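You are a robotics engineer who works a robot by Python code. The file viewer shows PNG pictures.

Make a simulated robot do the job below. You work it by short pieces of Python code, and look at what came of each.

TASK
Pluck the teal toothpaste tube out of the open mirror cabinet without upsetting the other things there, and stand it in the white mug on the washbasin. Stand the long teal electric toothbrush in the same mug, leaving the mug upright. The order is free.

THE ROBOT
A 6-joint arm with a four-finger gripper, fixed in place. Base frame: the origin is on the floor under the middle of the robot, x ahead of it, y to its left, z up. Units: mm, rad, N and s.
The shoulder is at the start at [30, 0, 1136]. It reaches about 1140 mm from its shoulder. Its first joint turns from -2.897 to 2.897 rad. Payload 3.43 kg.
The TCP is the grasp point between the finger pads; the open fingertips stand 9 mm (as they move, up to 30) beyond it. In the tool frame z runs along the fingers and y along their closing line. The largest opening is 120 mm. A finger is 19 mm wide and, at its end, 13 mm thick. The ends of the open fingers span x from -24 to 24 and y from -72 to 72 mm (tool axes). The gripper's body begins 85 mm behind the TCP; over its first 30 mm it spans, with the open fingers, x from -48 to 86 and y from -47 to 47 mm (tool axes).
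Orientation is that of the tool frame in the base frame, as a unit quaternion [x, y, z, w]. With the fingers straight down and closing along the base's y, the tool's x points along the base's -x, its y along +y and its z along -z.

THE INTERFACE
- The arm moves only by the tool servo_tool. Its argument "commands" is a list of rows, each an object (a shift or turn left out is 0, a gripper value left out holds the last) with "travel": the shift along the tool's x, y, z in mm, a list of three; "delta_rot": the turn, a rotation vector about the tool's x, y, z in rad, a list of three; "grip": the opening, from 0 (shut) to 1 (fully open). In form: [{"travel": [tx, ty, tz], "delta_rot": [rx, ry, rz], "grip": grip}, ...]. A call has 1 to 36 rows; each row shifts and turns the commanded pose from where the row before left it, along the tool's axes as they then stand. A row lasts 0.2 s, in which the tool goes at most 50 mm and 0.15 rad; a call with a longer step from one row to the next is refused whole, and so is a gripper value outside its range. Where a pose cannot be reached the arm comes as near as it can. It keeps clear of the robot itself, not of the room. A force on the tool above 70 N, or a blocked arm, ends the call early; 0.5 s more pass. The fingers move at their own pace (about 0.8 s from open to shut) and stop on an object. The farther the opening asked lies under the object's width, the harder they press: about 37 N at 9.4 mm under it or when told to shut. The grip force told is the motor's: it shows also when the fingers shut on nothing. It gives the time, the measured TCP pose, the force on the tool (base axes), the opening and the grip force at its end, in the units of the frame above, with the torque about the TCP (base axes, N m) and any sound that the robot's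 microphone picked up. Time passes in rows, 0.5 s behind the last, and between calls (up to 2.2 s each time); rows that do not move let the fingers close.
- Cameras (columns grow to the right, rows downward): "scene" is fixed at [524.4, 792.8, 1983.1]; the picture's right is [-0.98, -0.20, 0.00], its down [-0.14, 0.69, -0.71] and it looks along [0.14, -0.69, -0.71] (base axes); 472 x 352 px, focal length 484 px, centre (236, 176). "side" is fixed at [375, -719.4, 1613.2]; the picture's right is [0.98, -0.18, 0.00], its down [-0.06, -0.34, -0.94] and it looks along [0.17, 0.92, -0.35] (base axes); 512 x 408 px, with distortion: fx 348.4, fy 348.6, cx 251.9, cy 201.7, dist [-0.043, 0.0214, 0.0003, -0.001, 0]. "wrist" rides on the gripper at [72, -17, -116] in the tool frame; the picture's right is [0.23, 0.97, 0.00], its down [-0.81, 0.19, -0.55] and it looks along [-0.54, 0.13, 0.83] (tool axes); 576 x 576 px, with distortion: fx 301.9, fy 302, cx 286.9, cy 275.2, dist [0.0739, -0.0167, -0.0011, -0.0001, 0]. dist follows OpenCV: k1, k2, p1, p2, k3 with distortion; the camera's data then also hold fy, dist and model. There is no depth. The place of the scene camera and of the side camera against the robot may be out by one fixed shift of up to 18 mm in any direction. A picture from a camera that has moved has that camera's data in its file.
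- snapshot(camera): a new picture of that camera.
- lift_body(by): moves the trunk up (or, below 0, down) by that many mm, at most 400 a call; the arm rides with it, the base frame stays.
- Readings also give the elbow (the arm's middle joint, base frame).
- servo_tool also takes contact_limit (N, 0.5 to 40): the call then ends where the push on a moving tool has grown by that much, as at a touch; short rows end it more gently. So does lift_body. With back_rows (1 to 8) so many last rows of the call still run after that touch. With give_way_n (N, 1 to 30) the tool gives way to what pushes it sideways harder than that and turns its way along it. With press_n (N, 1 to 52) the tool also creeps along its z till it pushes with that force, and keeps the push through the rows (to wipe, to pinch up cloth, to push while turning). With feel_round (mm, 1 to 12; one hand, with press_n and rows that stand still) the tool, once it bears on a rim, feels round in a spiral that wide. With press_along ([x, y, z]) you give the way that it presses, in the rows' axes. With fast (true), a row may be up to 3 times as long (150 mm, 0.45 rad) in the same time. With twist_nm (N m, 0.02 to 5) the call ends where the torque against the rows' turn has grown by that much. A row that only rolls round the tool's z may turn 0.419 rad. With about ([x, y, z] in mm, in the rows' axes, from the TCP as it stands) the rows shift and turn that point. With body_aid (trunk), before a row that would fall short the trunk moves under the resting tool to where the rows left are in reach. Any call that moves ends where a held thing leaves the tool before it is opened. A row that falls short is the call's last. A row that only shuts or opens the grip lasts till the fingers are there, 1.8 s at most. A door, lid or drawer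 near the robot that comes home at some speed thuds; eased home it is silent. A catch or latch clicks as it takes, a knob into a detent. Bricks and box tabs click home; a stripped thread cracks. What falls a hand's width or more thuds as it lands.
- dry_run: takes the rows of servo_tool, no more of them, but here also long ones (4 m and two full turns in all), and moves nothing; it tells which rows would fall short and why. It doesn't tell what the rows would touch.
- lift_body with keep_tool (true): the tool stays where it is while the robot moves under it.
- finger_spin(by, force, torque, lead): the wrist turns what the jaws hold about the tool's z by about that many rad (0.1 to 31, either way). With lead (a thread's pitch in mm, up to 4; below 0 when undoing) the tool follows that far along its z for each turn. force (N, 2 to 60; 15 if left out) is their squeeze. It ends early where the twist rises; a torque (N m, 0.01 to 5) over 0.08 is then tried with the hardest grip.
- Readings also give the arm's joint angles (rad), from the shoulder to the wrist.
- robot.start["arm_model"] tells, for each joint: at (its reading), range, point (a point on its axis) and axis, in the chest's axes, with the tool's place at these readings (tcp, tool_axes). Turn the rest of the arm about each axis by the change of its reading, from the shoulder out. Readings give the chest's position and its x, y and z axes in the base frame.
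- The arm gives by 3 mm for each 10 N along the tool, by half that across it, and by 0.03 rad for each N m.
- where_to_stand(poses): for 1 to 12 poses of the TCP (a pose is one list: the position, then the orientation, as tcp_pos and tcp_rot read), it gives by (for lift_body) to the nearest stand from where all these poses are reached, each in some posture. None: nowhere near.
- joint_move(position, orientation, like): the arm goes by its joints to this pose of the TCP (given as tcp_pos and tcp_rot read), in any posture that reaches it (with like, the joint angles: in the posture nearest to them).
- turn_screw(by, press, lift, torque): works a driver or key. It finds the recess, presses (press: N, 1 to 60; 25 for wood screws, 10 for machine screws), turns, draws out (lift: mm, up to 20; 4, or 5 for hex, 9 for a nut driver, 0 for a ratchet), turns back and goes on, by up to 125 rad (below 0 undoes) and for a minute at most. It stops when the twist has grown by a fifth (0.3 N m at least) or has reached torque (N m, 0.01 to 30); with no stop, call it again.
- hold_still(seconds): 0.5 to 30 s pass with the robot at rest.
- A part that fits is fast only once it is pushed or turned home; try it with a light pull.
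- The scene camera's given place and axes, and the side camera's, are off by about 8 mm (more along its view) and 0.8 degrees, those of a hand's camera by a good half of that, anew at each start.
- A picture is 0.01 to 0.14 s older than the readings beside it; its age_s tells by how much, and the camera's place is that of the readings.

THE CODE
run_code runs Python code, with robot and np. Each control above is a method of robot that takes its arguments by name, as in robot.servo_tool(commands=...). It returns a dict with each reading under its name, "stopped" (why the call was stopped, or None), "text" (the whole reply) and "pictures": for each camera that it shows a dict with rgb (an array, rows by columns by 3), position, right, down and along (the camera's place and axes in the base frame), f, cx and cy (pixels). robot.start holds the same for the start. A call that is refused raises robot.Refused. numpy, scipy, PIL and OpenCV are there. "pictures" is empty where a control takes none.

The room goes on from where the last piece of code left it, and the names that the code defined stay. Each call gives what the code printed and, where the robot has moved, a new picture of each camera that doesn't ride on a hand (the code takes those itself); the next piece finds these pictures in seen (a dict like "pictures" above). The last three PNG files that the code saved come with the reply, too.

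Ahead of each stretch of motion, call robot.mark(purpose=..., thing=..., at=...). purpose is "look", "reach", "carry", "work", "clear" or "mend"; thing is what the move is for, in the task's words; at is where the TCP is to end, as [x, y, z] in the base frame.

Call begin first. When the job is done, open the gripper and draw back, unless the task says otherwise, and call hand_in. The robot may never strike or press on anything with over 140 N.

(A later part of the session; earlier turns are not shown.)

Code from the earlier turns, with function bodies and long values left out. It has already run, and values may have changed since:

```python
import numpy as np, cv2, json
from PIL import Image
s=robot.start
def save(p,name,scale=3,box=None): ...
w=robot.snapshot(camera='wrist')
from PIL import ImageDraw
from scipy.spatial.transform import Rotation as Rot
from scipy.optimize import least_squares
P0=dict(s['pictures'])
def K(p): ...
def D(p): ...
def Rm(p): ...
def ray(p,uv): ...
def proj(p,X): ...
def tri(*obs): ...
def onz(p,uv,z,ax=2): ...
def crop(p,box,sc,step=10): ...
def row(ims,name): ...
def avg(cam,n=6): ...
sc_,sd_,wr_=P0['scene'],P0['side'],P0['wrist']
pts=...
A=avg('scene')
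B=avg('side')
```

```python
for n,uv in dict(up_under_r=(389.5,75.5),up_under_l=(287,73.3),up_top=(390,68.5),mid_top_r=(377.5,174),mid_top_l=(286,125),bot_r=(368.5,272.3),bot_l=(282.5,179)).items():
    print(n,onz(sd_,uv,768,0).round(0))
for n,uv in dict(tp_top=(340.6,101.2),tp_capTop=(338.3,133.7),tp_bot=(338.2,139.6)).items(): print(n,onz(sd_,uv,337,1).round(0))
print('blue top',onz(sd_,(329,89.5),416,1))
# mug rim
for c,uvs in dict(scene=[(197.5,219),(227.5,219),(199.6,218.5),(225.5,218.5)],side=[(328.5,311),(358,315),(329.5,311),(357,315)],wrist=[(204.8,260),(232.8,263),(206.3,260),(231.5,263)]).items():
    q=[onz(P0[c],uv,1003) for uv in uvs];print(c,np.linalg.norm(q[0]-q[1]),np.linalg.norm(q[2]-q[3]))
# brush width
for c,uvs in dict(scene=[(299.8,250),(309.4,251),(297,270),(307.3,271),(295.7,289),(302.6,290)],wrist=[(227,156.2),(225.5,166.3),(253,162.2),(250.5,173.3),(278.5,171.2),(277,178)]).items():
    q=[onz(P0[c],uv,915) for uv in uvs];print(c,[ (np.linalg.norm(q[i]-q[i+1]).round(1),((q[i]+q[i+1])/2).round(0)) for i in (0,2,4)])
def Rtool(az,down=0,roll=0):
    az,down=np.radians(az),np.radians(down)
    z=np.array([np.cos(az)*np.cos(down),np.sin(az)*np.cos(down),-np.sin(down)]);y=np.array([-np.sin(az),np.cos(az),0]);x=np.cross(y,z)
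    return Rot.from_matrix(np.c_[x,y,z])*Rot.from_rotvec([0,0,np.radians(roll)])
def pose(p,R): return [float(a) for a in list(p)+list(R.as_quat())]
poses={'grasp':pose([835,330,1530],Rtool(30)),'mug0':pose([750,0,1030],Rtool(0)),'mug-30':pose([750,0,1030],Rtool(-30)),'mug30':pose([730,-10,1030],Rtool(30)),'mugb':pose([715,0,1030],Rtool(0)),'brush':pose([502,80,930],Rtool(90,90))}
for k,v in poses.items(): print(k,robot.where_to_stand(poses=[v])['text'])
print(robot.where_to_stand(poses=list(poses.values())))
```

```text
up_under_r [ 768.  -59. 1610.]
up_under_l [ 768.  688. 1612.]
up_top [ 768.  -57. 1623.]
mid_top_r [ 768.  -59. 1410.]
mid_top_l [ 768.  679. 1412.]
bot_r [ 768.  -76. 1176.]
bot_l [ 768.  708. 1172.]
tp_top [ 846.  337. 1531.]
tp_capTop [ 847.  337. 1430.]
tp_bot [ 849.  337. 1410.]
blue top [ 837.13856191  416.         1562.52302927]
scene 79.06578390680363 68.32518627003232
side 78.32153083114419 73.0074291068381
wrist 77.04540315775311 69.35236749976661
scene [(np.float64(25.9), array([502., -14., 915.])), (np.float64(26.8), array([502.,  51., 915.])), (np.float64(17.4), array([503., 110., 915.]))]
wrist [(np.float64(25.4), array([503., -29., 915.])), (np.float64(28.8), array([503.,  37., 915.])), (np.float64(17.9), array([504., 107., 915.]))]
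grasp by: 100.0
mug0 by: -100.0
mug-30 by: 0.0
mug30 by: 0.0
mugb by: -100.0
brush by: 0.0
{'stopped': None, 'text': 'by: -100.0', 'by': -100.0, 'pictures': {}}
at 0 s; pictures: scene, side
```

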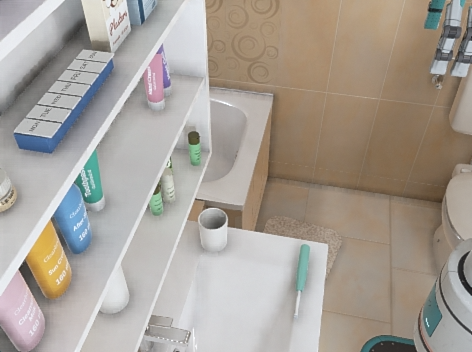

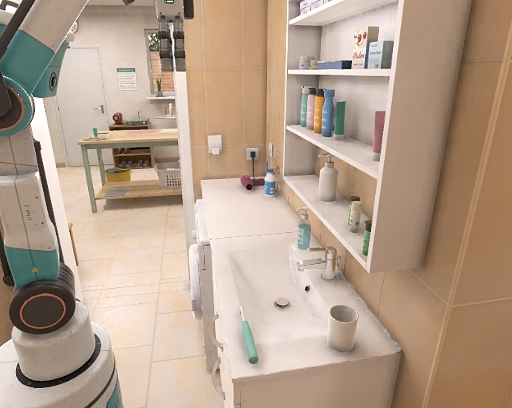

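```python
from scipy.spatial.transform import Slerp
from scipy.interpolate import BSpline
cur=dict(robot.start)
def now(): return np.array(cur['tcp_pos'],float),Rot.from_quat(cur['tcp_rot'])
def show(r):
    global cur
    cur=r;print(r['text'])
def wristq(p,R):
    Z=R.as_matrix();wc=np.array(p)-243*Z[:,2];az=np.arctan2(wc[1],wc[0]-30)
    M=Rot.from_rotvec([0,0,-az]).as_matrix()@Z;z=M[:,2]
    q5=np.arccos(z[0]);q4=np.arctan2(z[1],-z[2])
    B=(Rot.from_rotvec([q4,0,0])*Rot.from_rotvec([0,q5,0])*Rtool(0)).as_matrix();x=B.T@M[:,0]
    return wc.round(0),np.round([-az,q4,q5,np.arctan2(x[1],x[0])],2)
def ease(n,a=.3,b=.3):
    t=(np.arange(n*20)+.5)/(n*20);v=np.ones_like(t)
    if a:v=np.where(t<a,np.sin(t/a*np.pi/2),v)
    if b:v=np.where(t>1-b,np.sin((1-t)/b*np.pi/2),v)
    c=np.cumsum(v);return c[19::20]/c[-1]
def bez(C,t):
    C=np.array(C,float)
    while len(C)>1:C=C[:-1]*(1-t)+C[1:]*t
    return C[0]
def torows(ps,Rs,gs=None,start=None):
    p,R=start or now();rows=[]
    for i,(q,S) in enumerate(zip(ps,Rs)):
        r={'travel':[float(a) for a in R.inv().apply(np.array(q)-p)],'delta_rot':[float(a) for a in (R.inv()*S).as_rotvec()]}
        if gs is not None and gs[i] is not None:r['grip']=float(gs[i])
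        rows.append(r);p,R=np.array(q,float),S
    return rows
def plan(ctrl,R1,n,g=None,a=.3,b=.3,start=None):
    p0,R0=start or now();ts=ease(n,a,b);sl=Slerp([0,1],Rot.concatenate([R0,R1]))
    ps=[bez([p0]+list(ctrl),t) for t in ts];Rs=[sl(min(t,1)) for t in ts]
    gs=[None]*n if g is None else [(g[0]+(g[1]-g[0])*min(1,t*1.25))/120 for t in ts]
    return ps,Rs,gs
def stats(rows): print(len(rows),'rows; max',max(np.linalg.norm(r.get('travel',[0])) for r in rows).round(1),max(np.linalg.norm(r.get('delta_rot',[0])) for r in rows).round(3))
Rg=Rtool(32,3);zg=Rg.as_matrix()[:,2]
pre=np.array([847,337,1520])-165*zg
ps,Rs,gs=plan([pre],Rg,20,g=(119.5,56),a=.25,b=.55)
for p,R in zip(ps,Rs):print(p.round(0),*wristq(p,R))
rows=torows(ps,Rs,gs);stats(rows)
print(robot.dry_run(commands=rows+[{'travel':[0,0,25]}]*6)['text'])
```

```text
[ 358.   97. 1613.] [ 355.   96. 1856.] [-0.29 -0.    1.56  0.28]
[ 370.  101. 1610.] [ 354.   98. 1852.] [-0.29 -0.    1.51  0.27]
[ 387.  109. 1606.] [ 354.  100. 1846.] [-0.3  -0.    1.43  0.26]
[ 409.  119. 1600.] [ 355.  102. 1837.] [-0.3  -0.    1.33  0.23]
[ 434.  130. 1595.] [ 356.  104. 1823.] [-0.31  0.    1.23  0.21]
[ 459.  140. 1589.] [ 359.  105. 1807.] [-0.31  0.01  1.12  0.17]
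[ 483.  151. 1583.] [ 363.  106. 1789.] [-0.31  0.03  1.01  0.13]
[ 508.  162. 1577.] [ 368.  107. 1767.] [-0.31  0.06  0.91  0.09]
[ 533.  173. 1571.] [ 376.  108. 1744.] [-0.3   0.09  0.8   0.03]
[ 558.  184. 1565.] [ 386.  109. 1719.] [-0.3   0.14  0.7  -0.05]
[ 582.  195. 1559.] [ 398.  109. 1693.] [-0.29  0.22  0.6  -0.14]
[ 605.  205. 1553.] [ 412.  111. 1666.] [-0.28  0.32  0.51 -0.26]
[ 627.  215. 1548.] [ 427.  112. 1641.] [-0.27  0.45  0.44 -0.41]
[ 647.  223. 1543.] [ 443.  114. 1616.] [-0.27  0.61  0.38 -0.58]
[ 665.  231. 1539.] [ 458.  115. 1595.] [-0.26  0.81  0.34 -0.79]
[ 680.  238. 1535.] [ 473.  117. 1576.] [-0.26  1.    0.32 -0.99]
[ 692.  243. 1532.] [ 485.  119. 1561.] [-0.26  1.17  0.31 -1.17]
[ 700.  247. 1530.] [ 494.  120. 1550.] [-0.25  1.3   0.31 -1.3 ]
[ 705.  249. 1529.] [ 500.  121. 1544.] [-0.25  1.37  0.31 -1.38]
[ 707.  250. 1529.] [ 501.  121. 1541.] [-0.25  1.4   0.31 -1.41]
20 rows; max 27.8 0.113
every row is in reach
at 0 s; pictures: scene, side
```

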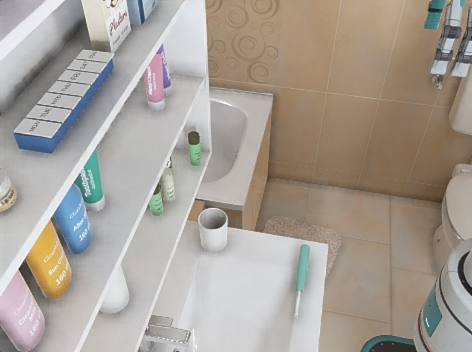

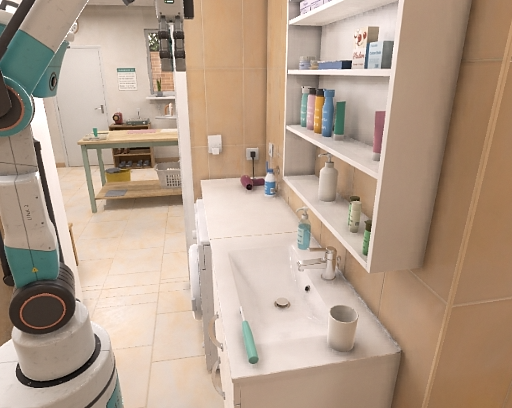

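```python
robot.mark(purpose='reach',thing='teal toothpaste tube',at=[float(a) for a in pre])
show(robot.servo_tool(commands=rows))
W1=avg('wrist',4);S1=avg('side',4);C1=avg('scene',4);T1=now()
print({a:b for a,b in W1.items() if a!='rgb'})
crop(W1,(0,0,576,576),2,50).save('a.png')
print(proj(W1,[[847,337,1410],[847,337,1531],[838,416,1562]]))
```

```text
time: 5.2
tcp_pos: [705.6, 248.9, 1530.7]
tcp_rot: [-0.198, 0.699, 0.19, 0.661]
force: [0.3, -0.1, 0.2]
moment: [-0.02, 0.03, -0.01]
finger_gap: 57.7
gripper_force: 0.0
joint angles: [-0.25, -0.007, 0.0, 1.587, 1.403, 0.311, -1.407]
elbow: [26.1, -3.0, 1554.7]
joints allow a turn about the tool's z of: [4.363, -1.571]
trunk travel left (down, up): [-123.0, 417.0]
chest position: [2.0, 2.0, 1134.7]
chest axes: [[1.0, 0.0, -0.0021], [0.0, 1.0, -0.0011], [0.0021, 0.0011, 1.0]]
{'position': array([ 612.5,  171.9, 1464.4]), 'right': array([-0.5241,  0.8211, -0.2262]), 'down': array([-0.5319, -0.1082,  0.8398]), 'along': array([0.6651, 0.5605, 0.4934]), 'f': 301.9, 'cx': 286.9, 'cy': 275.2, 'fy': 302.0, 'dist': array([ 0.0739, -0.0167, -0.0011, -0.0001,  0.    ]), 'model': 'radial', 'age_s': 0.111}
[[322.4844511    6.35765233]
 [284.29955892 181.44708228]
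 [341.42323848 216.80657508]]
at 5 s; pictures: scene, side, a.png
```

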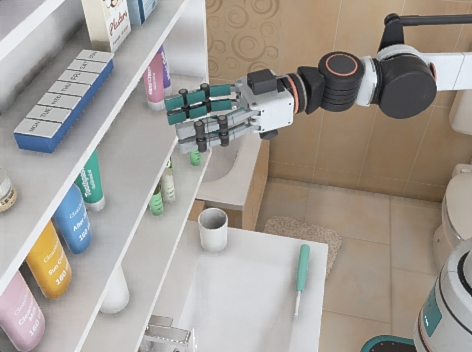

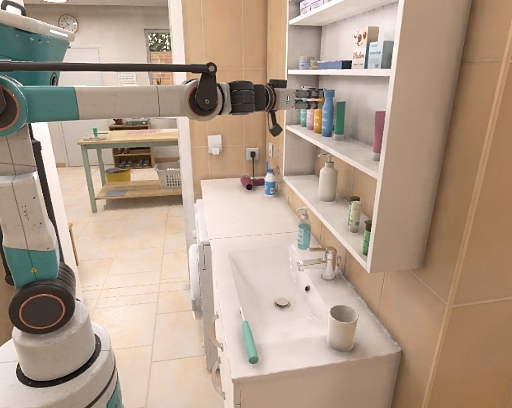

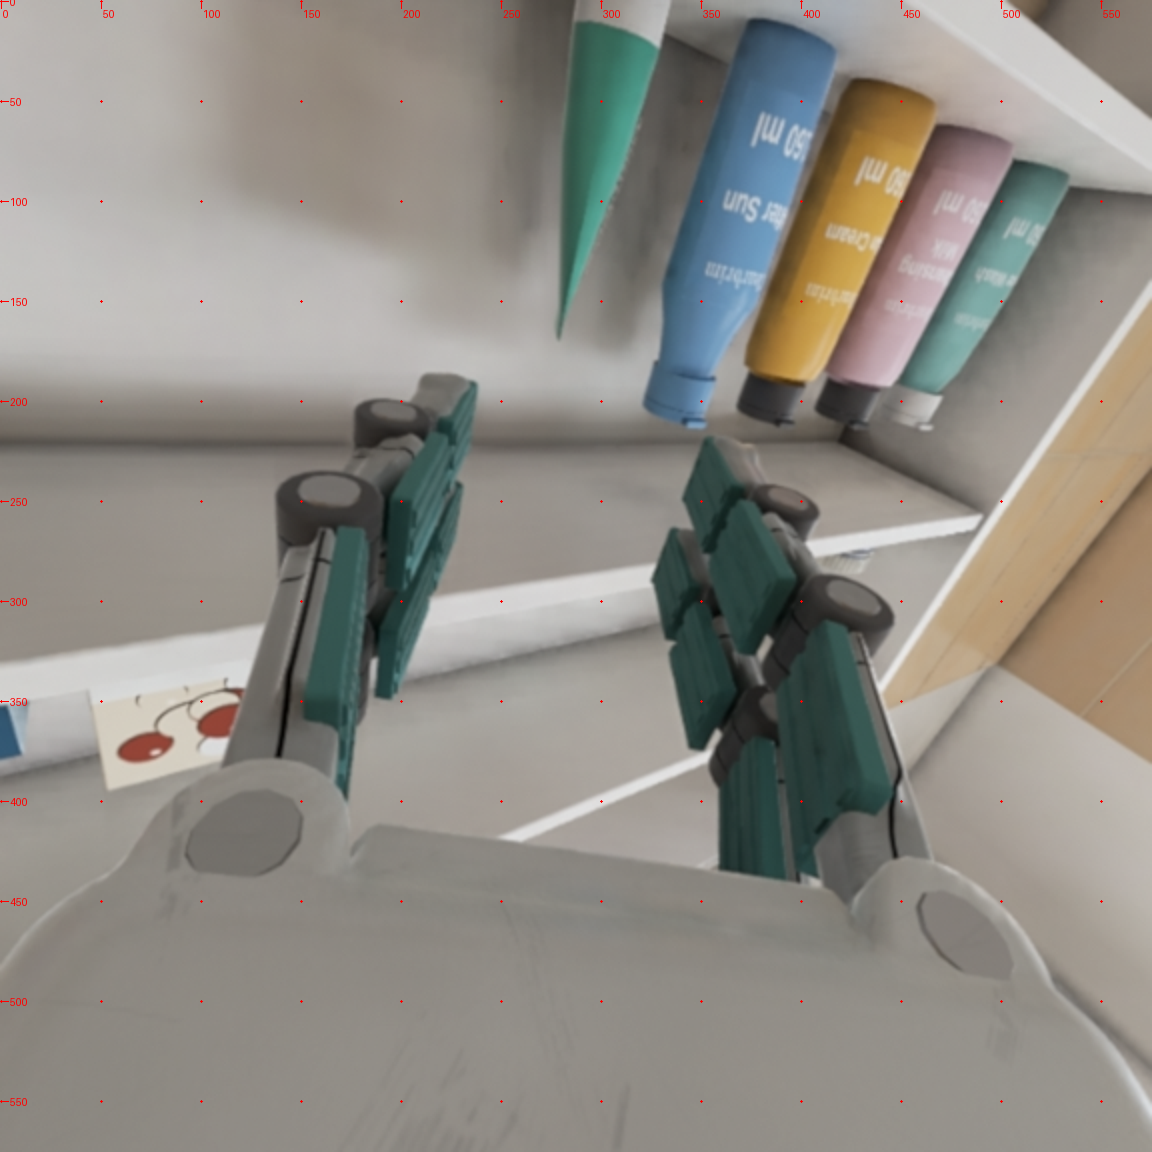

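```python
def mark(im,p,box,sc,X,col='yellow'):
    d=ImageDraw.Draw(im)
    for u,v in proj(p,X):
        x,y=(u-box[0]+.5)*sc,(v-box[1]+.5)*sc;d.line([(x-5,y),(x+5,y)],fill=col);d.line([(x,y-5),(x,y+5)],fill=col)
    return im
def t2b(T,X): return T[0]+T[1].apply(np.array(X,float))
tips=[[x,y,20] for x in(-24,-5,5,24) for y in(-28.8,28.8)]+[[72,-17,-116]]
b=(250,65,355,150);mark(crop(S1,b,13),S1,b,13,t2b(T1,tips)).save('a.png')
b=(155,60,305,165);mark(crop(C1,b,10),C1,b,10,t2b(T1,tips)).save('b.png')
b=(170,0,430,350);mark(crop(W1,b,4),W1,b,4,t2b(T1,tips[:-1])).save('c.png')
```

```text
at 5 s; pictures: a.png, b.png, c.png
```

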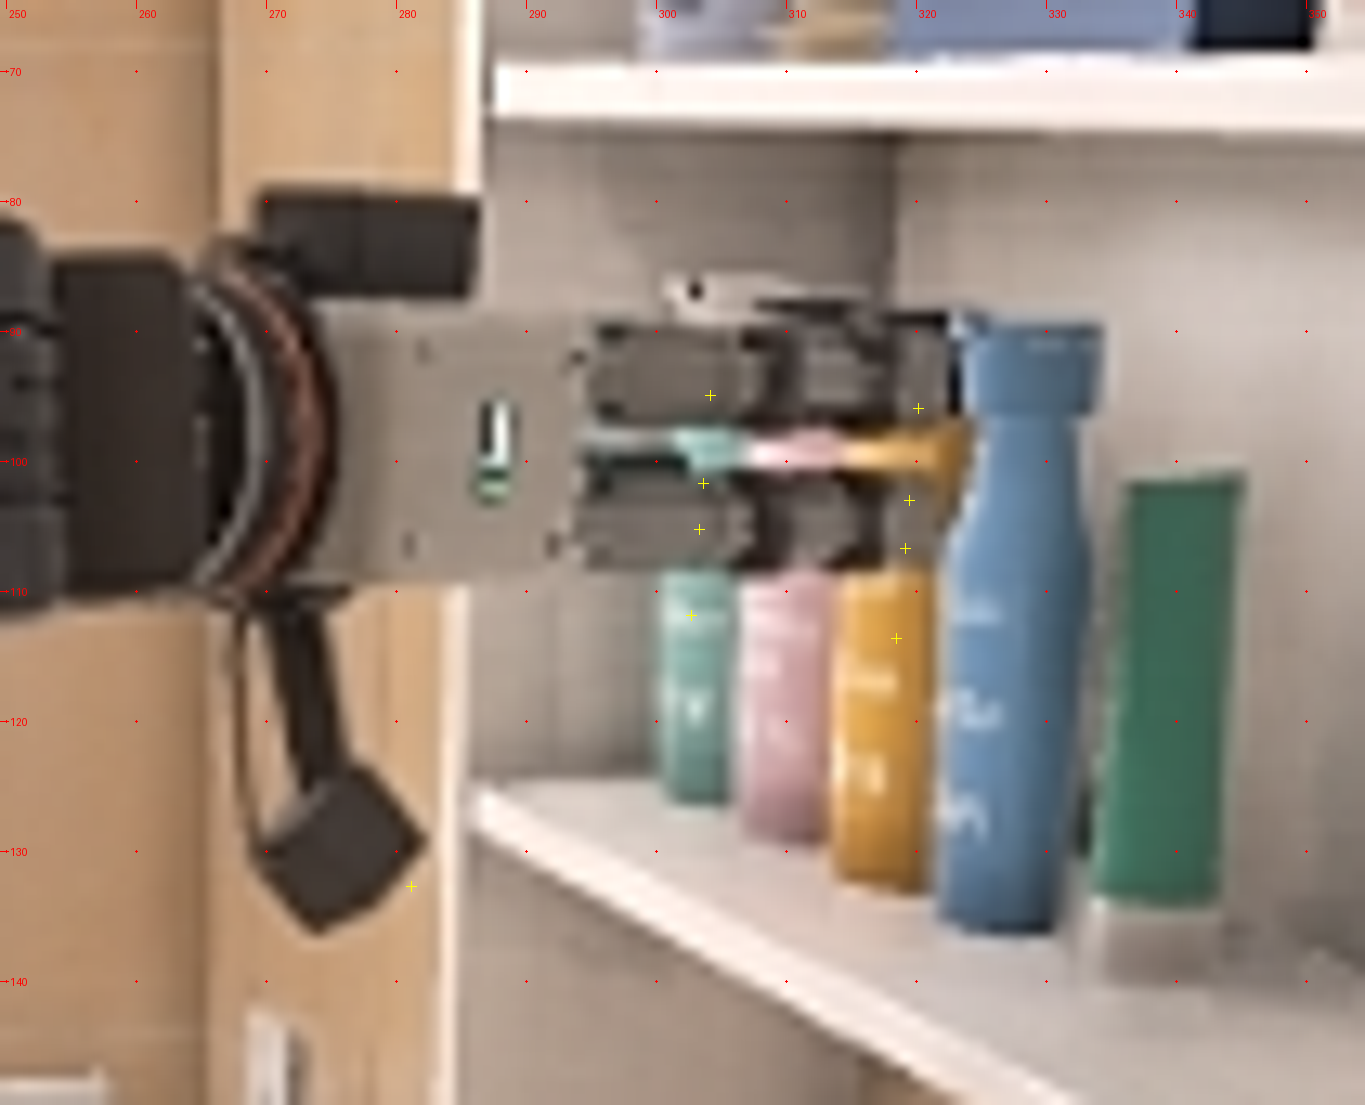

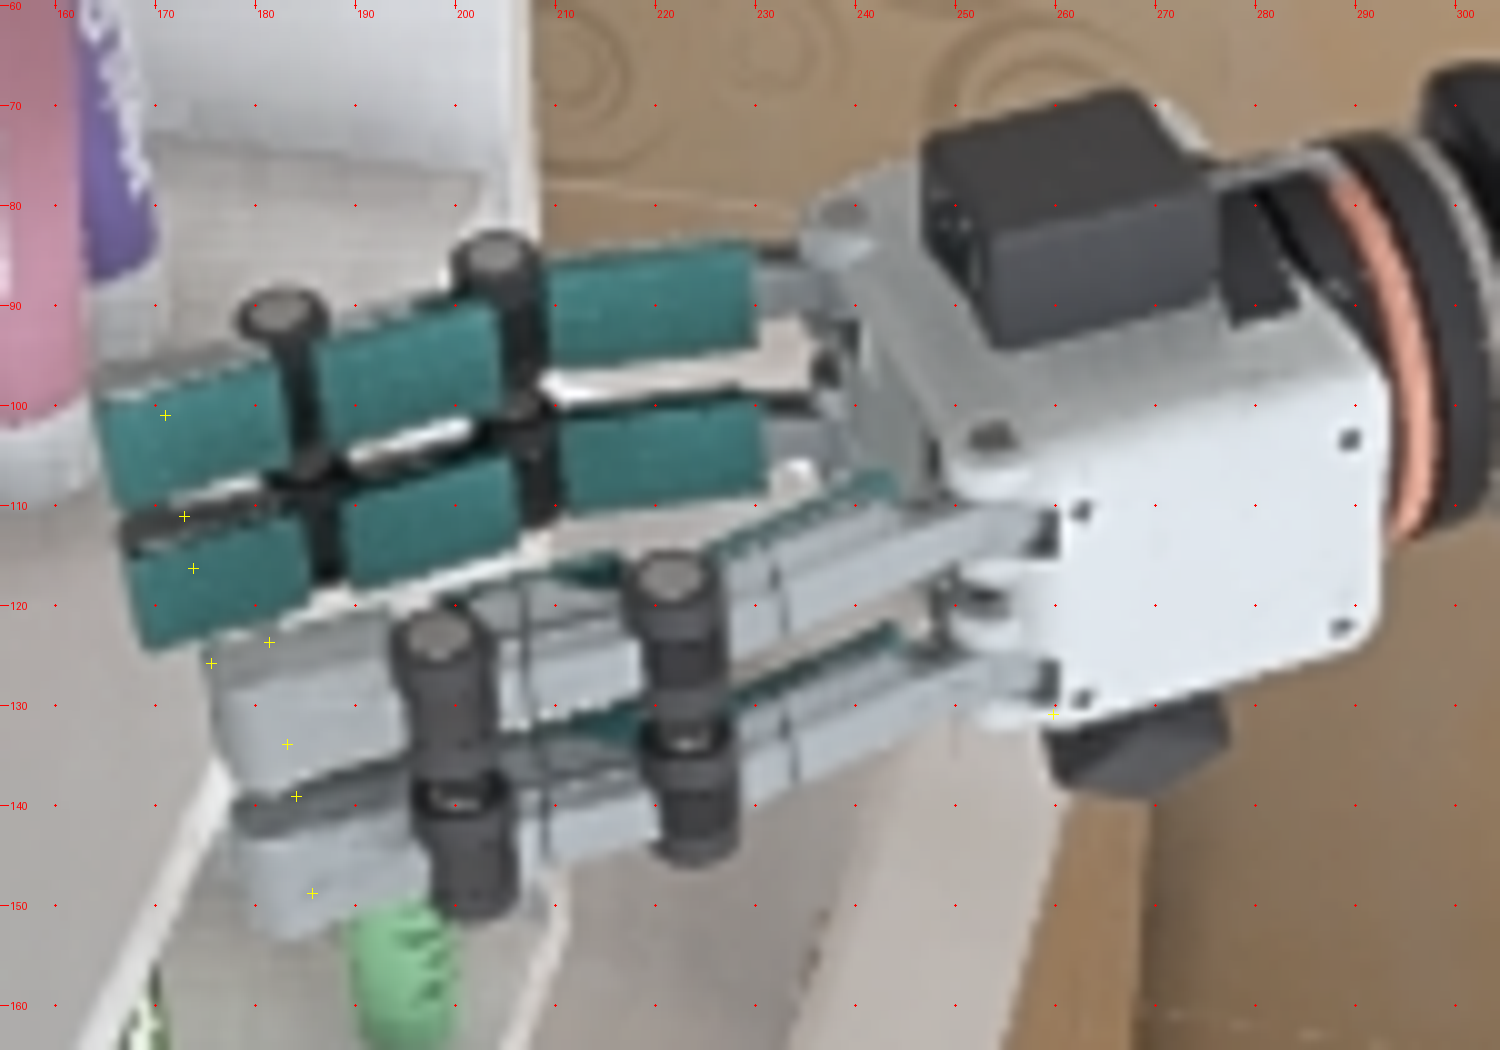

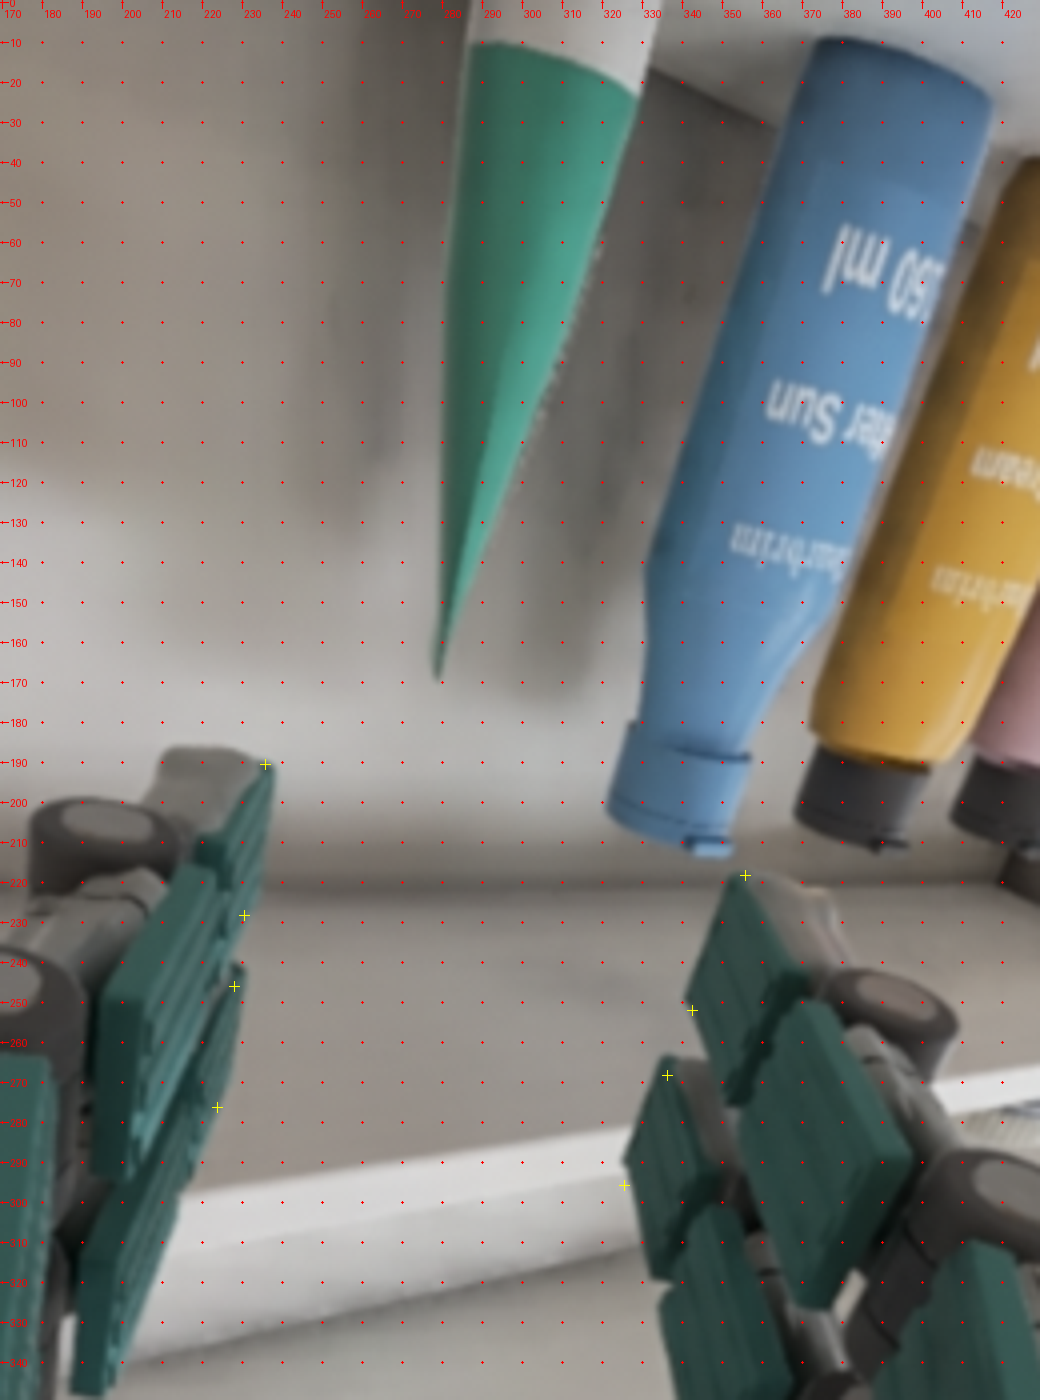

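```python
T0=(np.array(robot.start['tcp_pos']),Rot.from_quat(robot.start['tcp_rot']))
tips0=[[x,y,9] for x in(-24,-5,5,24) for y in(-59.75,59.75)]
def cm(p,b,sc,X,step=10): return mark(crop(p,b,sc,step),p,b,sc,X)
row([cm(sd_,(145,0,205,85),12,t2b(T0,tips0)),cm(sc_,(412,0,472,85),12,t2b(T0,tips0))],'a.png')
row([cm(wr_,(100,170,180,320),7,t2b(T0,tips0)),cm(wr_,(370,230,470,380),7,t2b(T0,tips0))],'b.png')
crop(W1,(380,0,576,300),4).save('c.png')
```

```text
at 5 s; pictures: a.png, b.png, c.png
```

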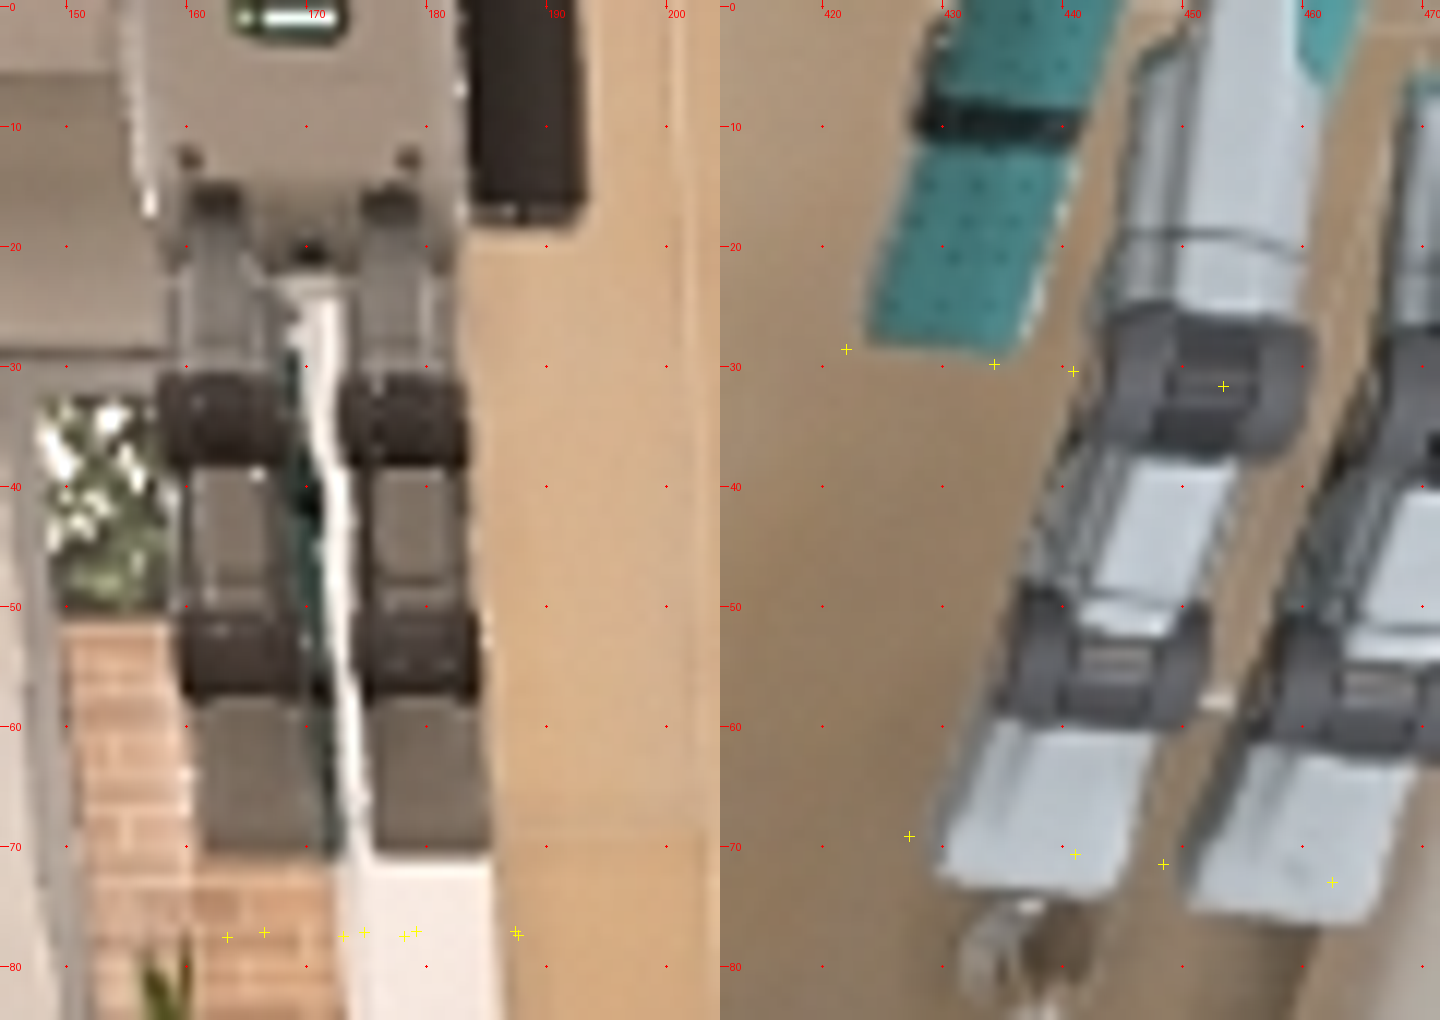

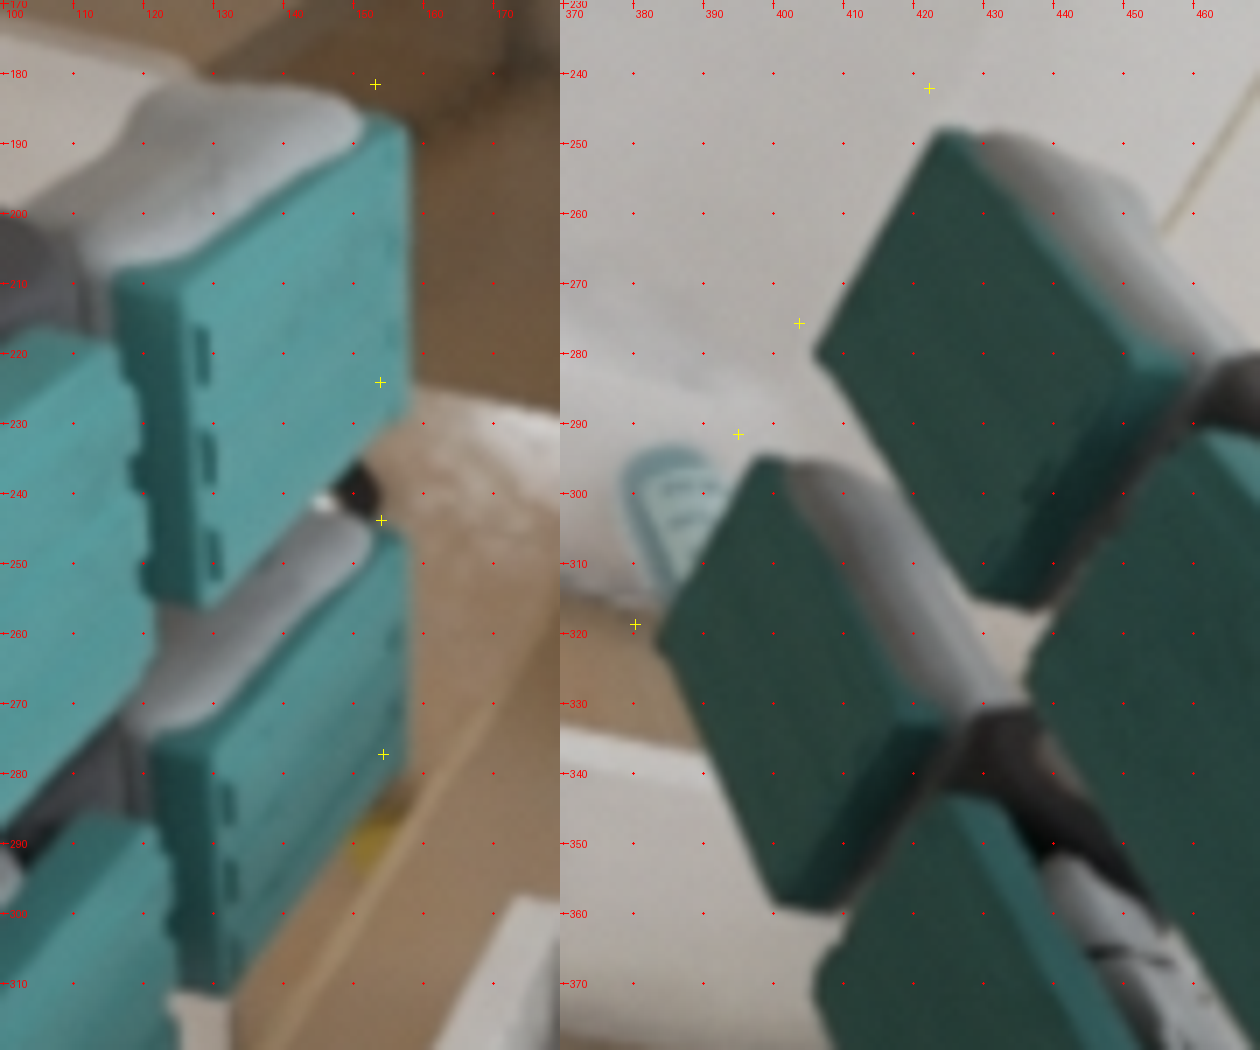

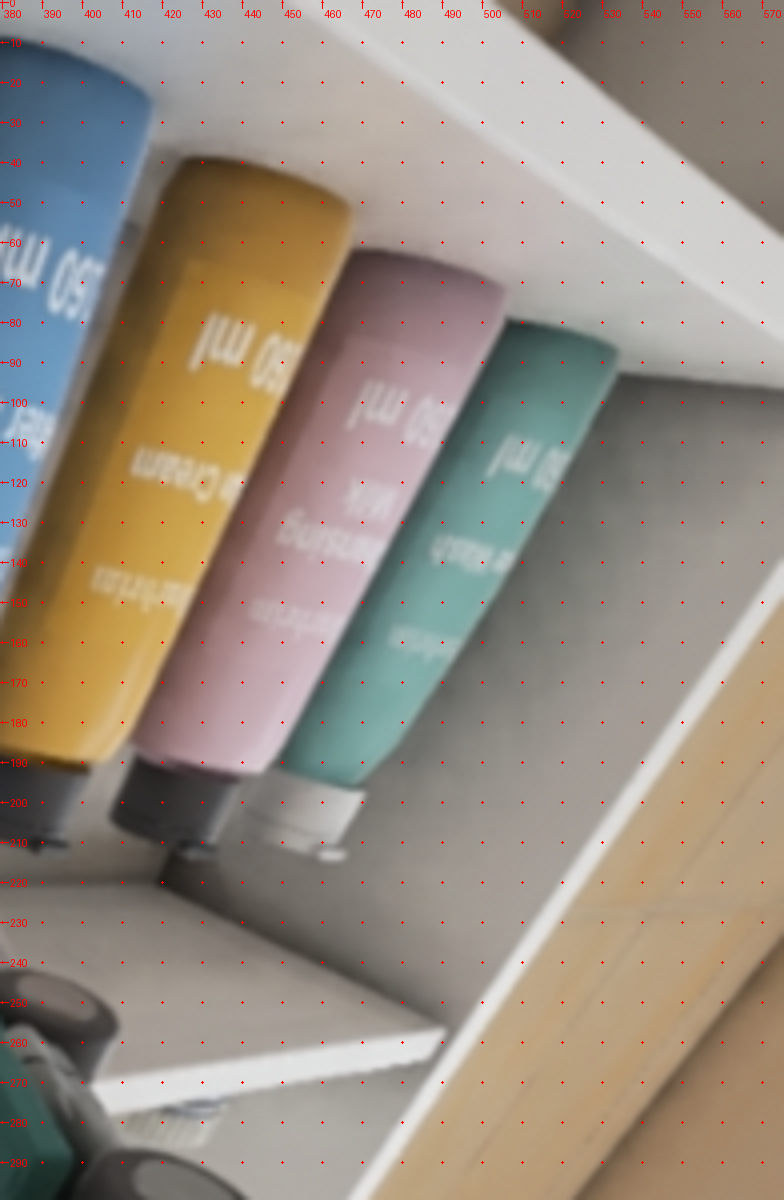

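```python
views={'scene':(sc_,'scene'),'side':(sd_,'side'),'wrist':(wr_,'wrist'),'w1':(W1,'wrist')}
def corr(p,e):
    q=dict(p);M=Rm(p);U,_,Vt=np.linalg.svd(M);M=U@Vt
    q['position']=np.array(p['position'])+M.T@e[:3];M2=Rot.from_rotvec(e[3:]).as_matrix()@M
    q['right'],q['down'],q['along']=M2;return q
wp={k:pts[k] for k in['corner','mugtop','neck','butt','tip','drain','over','backcorner','cab_bl','greenbot_top','pill','pill2']}
wp['tp_near']=dict(side=(335.9,101.6),w1=(278.7,169.5))
wp['tp_cap']=dict(side=(338.3,133.3),w1=(308,17),scene=(92.6,195.5))
wp['up_l']=dict(side=(287.3,73.3),w1=(490.5,256))
wp['up_lb']=dict(side=(318.5,74.5),w1=(419.5,220.5))
wp['bluecap']=dict(side=(328.8,89.3),w1=(336.3,204.8))
wp['mid_r']=dict(scene=(203.3,77),wrist=(159.5,386.5))
# hand points: (view,T,xyz tool(with z None => fitted),uv)
hp=[]
for X,uv in [((24,-1),(158,187.5)),((5,-1),(158.3,228.5)),((-5,-1),(158,246.5)),((-24,-1),(158,279.5)),((24,1),(423.5,248)),((5,1),(405.5,280)),((-5,1),(397.7,294.5)),((-24,1),(383,321))]: hp.append(('wrist',0,X,uv))
for X,uv in [((24,-1),(238.3,190.5)),((-5,-1),(230.5,241)),((24,1),(352.7,217.5)),((5,1),(340.7,249.5)),((-5,1),(335.5,263.5)),((-24,1),(325,290))]: hp.append(('w1',1,X,uv))
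for X,uv in [((-24,-1),(163.7,99.7)),((-5,-1),(166,110.5)),((5,-1),(166.7,115)),((24,-1),(168.7,125)),((-24,1),(174.5,123.7))]: hp.append(('scene',1,X,uv))
for X,uv in [((-24,-1),(423.3,28)),((-5,-1),(436,29.3))]: hp.append(('scene',0,X,uv))
for X,uv in [((24,-1),(161.2,71)),((-5,-1),(175.5,70.8)),((-24,-1),(185.3,70.7))]: hp.append(('side',0,X,uv))
for X,uv in [((5,-1),(321.5,101)),((-5,-1),(322,97.3))]: hp.append(('side',1,X,uv))
Ts=[T0,T1];ci={'scene':0,'side':1,'wrist':2}
def bundle():
    names=list(wp);X0=[tri(*[(views[c][0],uv) for c,uv in wp[k].items()])[0] for k in names]
    def res(x,v=False):
        E=x[:18].reshape(3,6);h=x[18:22];X=x[22:].reshape(-1,3)
        cs={k:corr(p,E[ci[c]]) for k,(p,c) in views.items()};r=[]
        for k,Xk in zip(names,X):
            for c,uv in wp[k].items():
                e=proj(cs[c],Xk)[0]-uv;r+=list(e/.7)
                if v and np.abs(e).max()>1:print(' res',k,c,e.round(1))
        for c,t,(a,b_),uv in hp:
            e=proj(cs[c],t2b(Ts[t],[a,b_*h[t],h[2+t]]))[0]-uv;r+=list(e/(1.2 if c[0]=='w' else .8))
            if v and np.abs(e).max()>1.2:print(' res hand',c,t,e.round(1))
        r+=list(E[0,:3]/11)+list(E[1,:3]/11)+list(E[2,:3]/4)+list(E[0,3:]/.012)+list(E[1,3:]/.012)+list(E[2,3:]/.007)
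        r+=[(h[0]-59.75)/1,(h[1]-28.85)/1,(h[2]-9)/1,(h[3]-24)/5]
        return np.array(r)
    o=least_squares(res,np.r_[np.zeros(18),59.75,28.85,9,24,np.ravel(X0)],loss='soft_l1',x_scale='jac');res(o.x,True)
    E=o.x[:18].reshape(3,6);print(np.c_[E[:,:3].round(1),np.degrees(E[:,3:]).round(2)],o.x[18:22].round(1))
    XW=dict(zip(names,o.x[22:].reshape(-1,3)))
    for k in names:print(k,XW[k].round(1))
    return E,XW
np.set_printoptions(suppress=True)
E,XW=bundle()
```

```text
res greenbot_top side [ 1.5 -0.3]
 res mid_r scene [0.3 7. ]
 res hand wrist 0 [-1.5  0.3]
 res hand wrist 0 [-1.2  0.1]
 res hand w1 1 [2.3 0. ]
 res hand w1 1 [2.3 1. ]
 res hand w1 1 [ 1.6 -0.6]
 res hand w1 1 [ 1.3 -0.9]
 res hand side 1 [-1.4 -0.5]
 res hand side 1 [-1.6 -0.5]
[[ 3.1   1.8   6.1  -0.02  0.08  0.47]
 [ 1.6   4.9   2.1   0.62 -0.09 -0.22]
 [-0.9  -1.   -4.5  -0.24  0.02  0.12]] [61.1 29.6  9.1 28.7]
corner [439.7 -73.  887.8]
mugtop [753.5 -10.7 990.9]
neck [500.4 105.7 906.8]
butt [501.3 -38.3 902.3]
tip [500.5 180.1 905.4]
drain [674.  311.9 804.8]
over [768.8 312.3 849.6]
backcorner [907.4 -71.4 888.2]
cab_bl [ 769.   -81.5 1161.3]
greenbot_top [ 791.6  -20.6 1266.3]
pill [ 805.7  251.8 1630.6]
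pill2 [ 805.1  432.3 1630.4]
tp_near [ 825.2  311.4 1512.4]
tp_cap [ 850.8  326.7 1413.4]
up_l [ 770.1  663.2 1590.9]
up_lb [ 891.6  658.3 1587.9]
bluecap [ 835.3  397.8 1543.9]
mid_r [ 764.6  -30.9 1399.4]
at 5 s; pictures: none, as the robot has not moved
```

```python
def C(p,c): return corr(p,E[ci[c]])
w1=C(W1,'wrist');sd=C(S1,'side');sc=C(C1,'scene')
for uv in [(278.7,169.5),(308,17),(287,10.5),(329.3,23.5),(362,45),(331,140),(417,25)]:
    o,d=ray(w1,uv);print(uv,np.degrees(np.arctan2(d[1],d[0])).round(2),np.degrees(np.arcsin(d[2])).round(2))
print(o)
def onplane(p,uv,P,n):
    o,d=ray(p,uv);return o+d*((np.array(P)-o)@n)/(d@n)
o,d=ray(w1,(308,17));n=np.cross(d,[0,0,1])
for k,(p,uv) in dict(near=(sd,(335.9,101.6)),far=(sd,(345.3,100.9)),cap=(sd,(338.3,133.6)),bot=(sd,(338.2,139.6)),capsc=(sc,(92.6,195.5))).items(): print(k,onplane(p,uv,o,n).round(1))
# upper shelf front edge, middle shelf edge
for uv in [(0,331),(130,311),(225,297),(325,282),(490,256),(466,0),(575,78)]:
    print(uv,onz(w1,uv,769,0).round(0))
for uv in [(389.5,75.5),(287,73.3),(377.5,174),(286,125)]: print(onz(sd,uv,769,0).round(0))
# hand's top block in tool frame
yax=T1[1].as_matrix()[:,1];xax=T1[1].as_matrix()[:,0]
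for uv in [(247,73.3),(252,83),(276.5,77),(268,68.5)]: print('block',T1[1].inv().apply(onplane(sc,uv,t2b(T1,[-48,0,0]),xax)-T1[0]).round(0))
for uv in [(282,129),(274,136.5),(268.5,130),(277,123)]: print('cam',T1[1].inv().apply(onplane(sd,uv,t2b(T1,[0,-17,0]),yax)-T1[0]).round(0))
for uv in [(277,79.3),(286,80),(250,81.5),(250,112)]: print('top',T1[1].inv().apply(onplane(sd,uv,t2b(T1,[0,-14,0]),yax)-T1[0]).round(0))
```

```text
(278.7, 169.5) 33.59 11.13
(308, 17) 33.32 -9.51
(287, 10.5) 30.25 -9.49
(329.3, 23.5) 36.48 -9.51
(362, 45) 41.85 -8.24
(331, 140) 41.27 4.51
(417, 25) 48.38 -11.51
[ 610.50332709  168.6955646  1461.54416368]
near [ 823.3  308.6 1514. ]
far [ 867.2  337.4 1513.1]
cap [ 846.3  323.7 1413.5]
bot [ 848.2  325.  1393.9]
capsc [ 851.   326.8 1413.6]
(0, 331) [ 769.  138. 1589.]
(130, 311) [ 769.  192. 1590.]
(225, 297) [ 769.  252. 1590.]
(325, 282) [ 769.  347. 1591.]
(490, 256) [ 769.  657. 1590.]
(466, 0) [ 769.  381. 1393.]
(575, 78) [ 769.  581. 1392.]
[ 769.  -64. 1596.]
[ 769.  671. 1591.]
[ 769.  -65. 1397.]
[ 769.  664. 1392.]
block [-48. -11. -96.]
block [-48.  15. -94.]
block [ -48.   15. -132.]
block [ -48.  -10. -129.]
cam [  79.  -17. -107.]
cam [  96.  -17. -136.]
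cam [  78.  -17. -157.]
cam [  62.  -17. -127.]
top [ -45.  -14. -134.]
top [ -45.  -14. -101.]
top [ -37.  -14. -224.]
top [  32.  -14. -220.]
at 5 s; pictures: none, as the robot has not moved
```

```python
Rg=Rtool(33,6);zg=Rg.as_matrix()[:,2]
G=np.array([848,325,1513.5])-14*zg
ps,Rs,gs=plan([G],Rg,10,g=(56,32),a=.3,b=.5)
rows=torows(ps,Rs,gs);stats(rows)
robot.mark(purpose='reach',thing='teal toothpaste tube',at=G.tolist())
show(robot.servo_tool(commands=rows));print(G)
W2=avg('wrist',4);S2=avg('side',4);T2=now()
w2=C(W2,'wrist')
cr=np.array([np.cos(np.radians(33)),np.sin(np.radians(33)),0])
top=np.array([848,325,1513.5])
b=(120,0,460,360);mark(cm(w2,b,3,[top,top-25*cr,top+25*cr],20),w2,b,3,t2b(T2,[[0,0,14],[24,0,14],[24,0,28],[24,0,-10]]),'cyan').save('a.png')
cm(C(S2,'side'),(280,65,365,150),12,[top,top-25*cr,top+25*cr]).save('b.png')
```

```text
10 rows; max 20.9 0.008
time: 7.5
tcp_pos: [836.3, 318.1, 1516.6]
tcp_rot: [-0.211, 0.712, 0.189, 0.642]
force: [0.4, 0.0, -0.1]
moment: [-0.01, 0.03, -0.01]
finger_gap: 32.2
gripper_force: 0.2
joint angles: [-0.297, 0.349, 0.0, 1.525, 1.216, 0.295, -1.232]
elbow: [166.3, 42.6, 1525.5]
joints allow a turn about the tool's z of: [4.189, -1.745]
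trunk travel left (down, up): [-123.0, 417.0]
chest position: [2.6, 1.4, 1134.6]
chest axes: [[1.0, 0.0, -0.0031], [0.0, 1.0, -0.0015], [0.0031, 0.0015, 1.0]]
[ 836.3229326   317.41682376 1514.96339849]
at 8 s; pictures: scene, side, a.png, b.png
```

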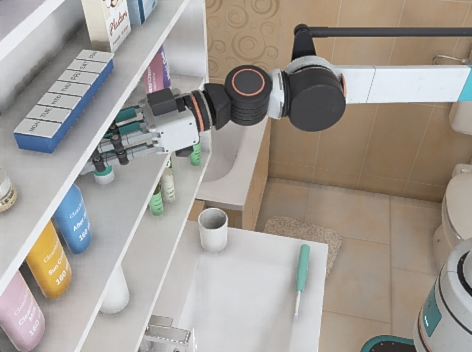

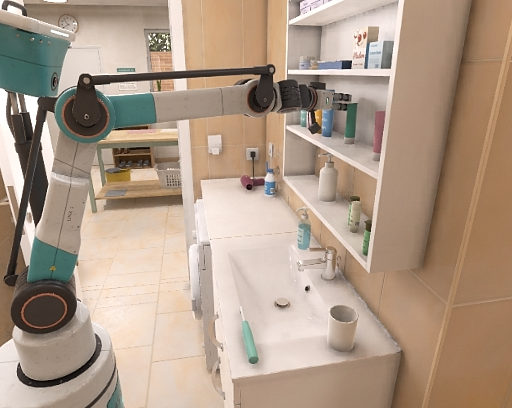

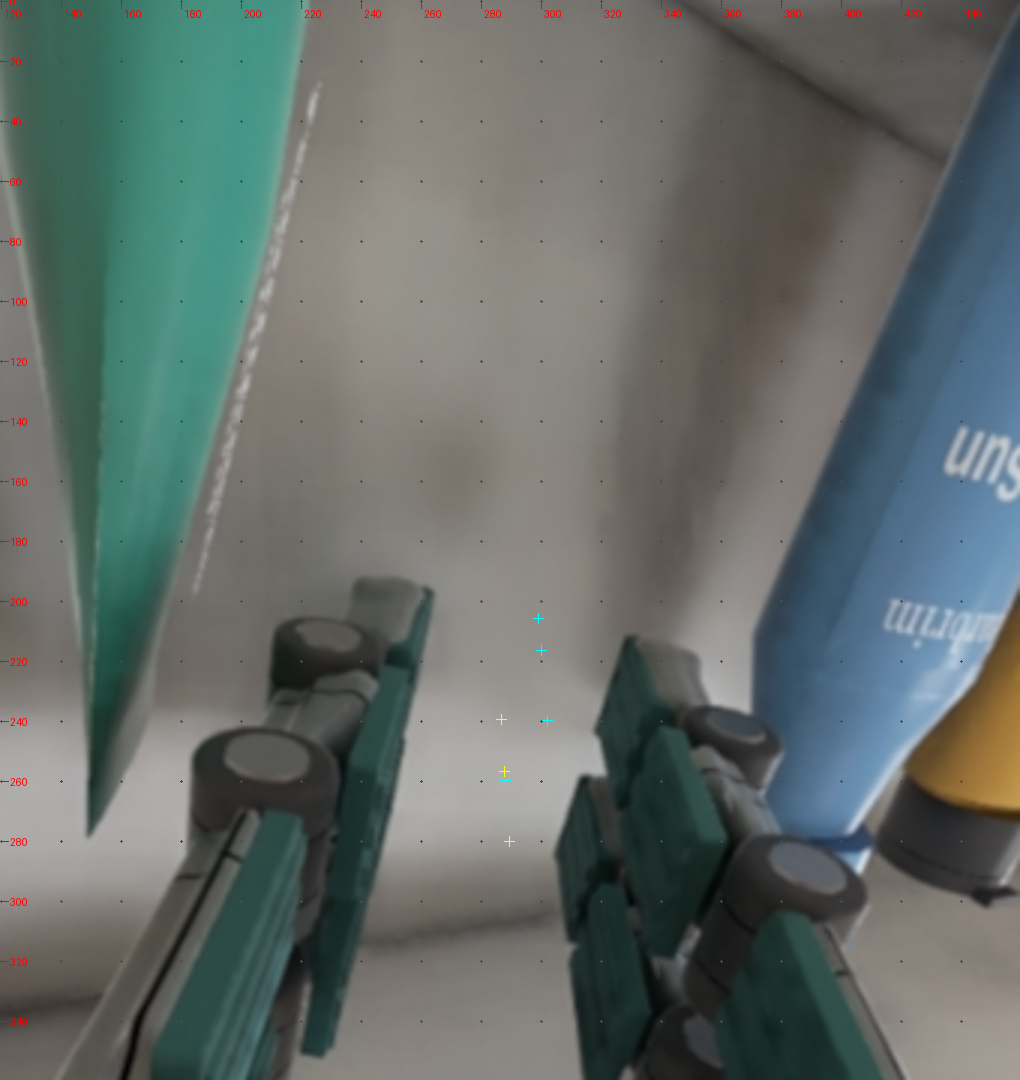

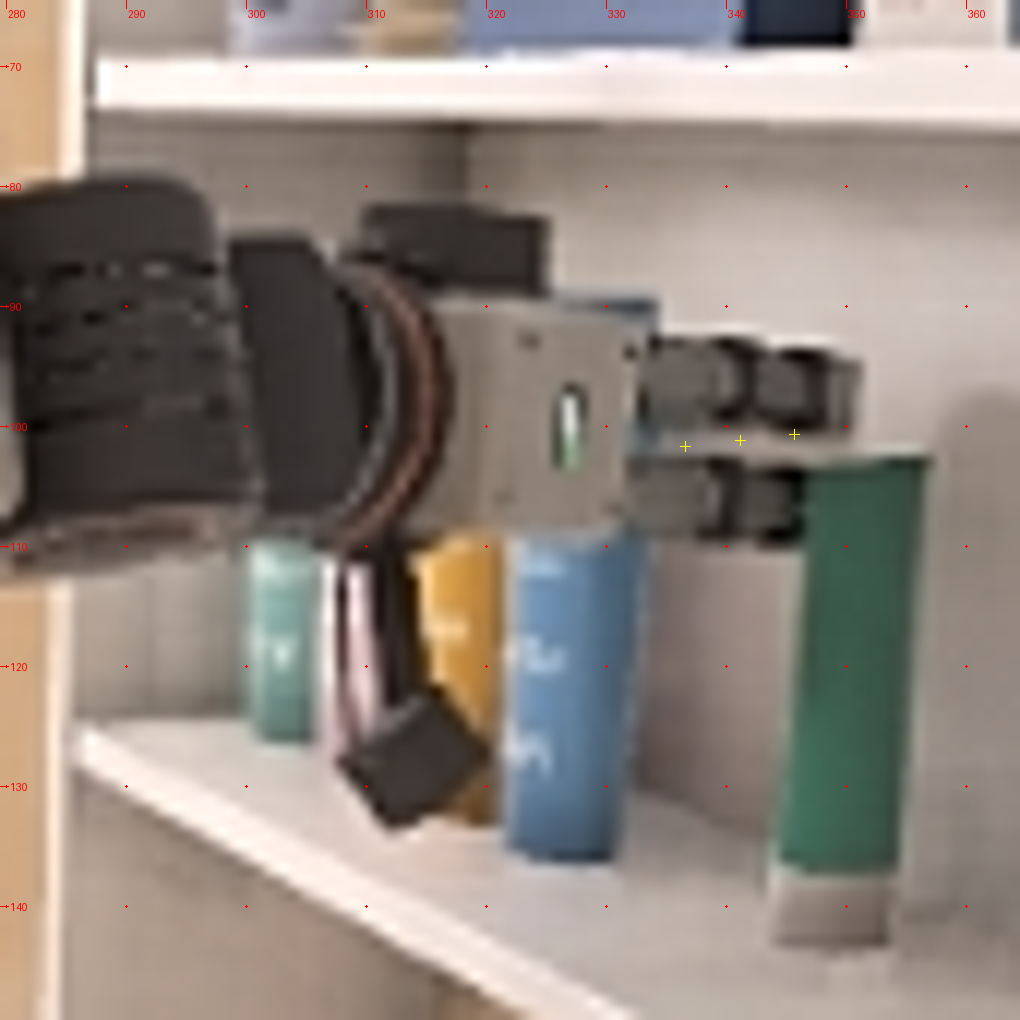

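```python
W2b=avg('wrist',4);S2b=avg('side',4);C2b=avg('scene',4)
crop(W2b,(0,0,576,576),2,50).save('a.png')
row([crop(S2b,(325,85,395,170),10),crop(C2b,(65,125,145,215),10)],'b.png')
d1=np.abs(S2b['rgb'].astype(int)-B['rgb']).max(2);d2=np.abs(C2b['rgb'].astype(int)-A['rgb']).max(2)
row([Image.fromarray(np.clip(d*3,0,255).astype(np.uint8)).resize((int(d.shape[1]*1.7),int(d.shape[0]*1.7))) for d in(d1,d2)],'c.png')
```

```text
at 8 s; pictures: a.png, b.png, c.png
```

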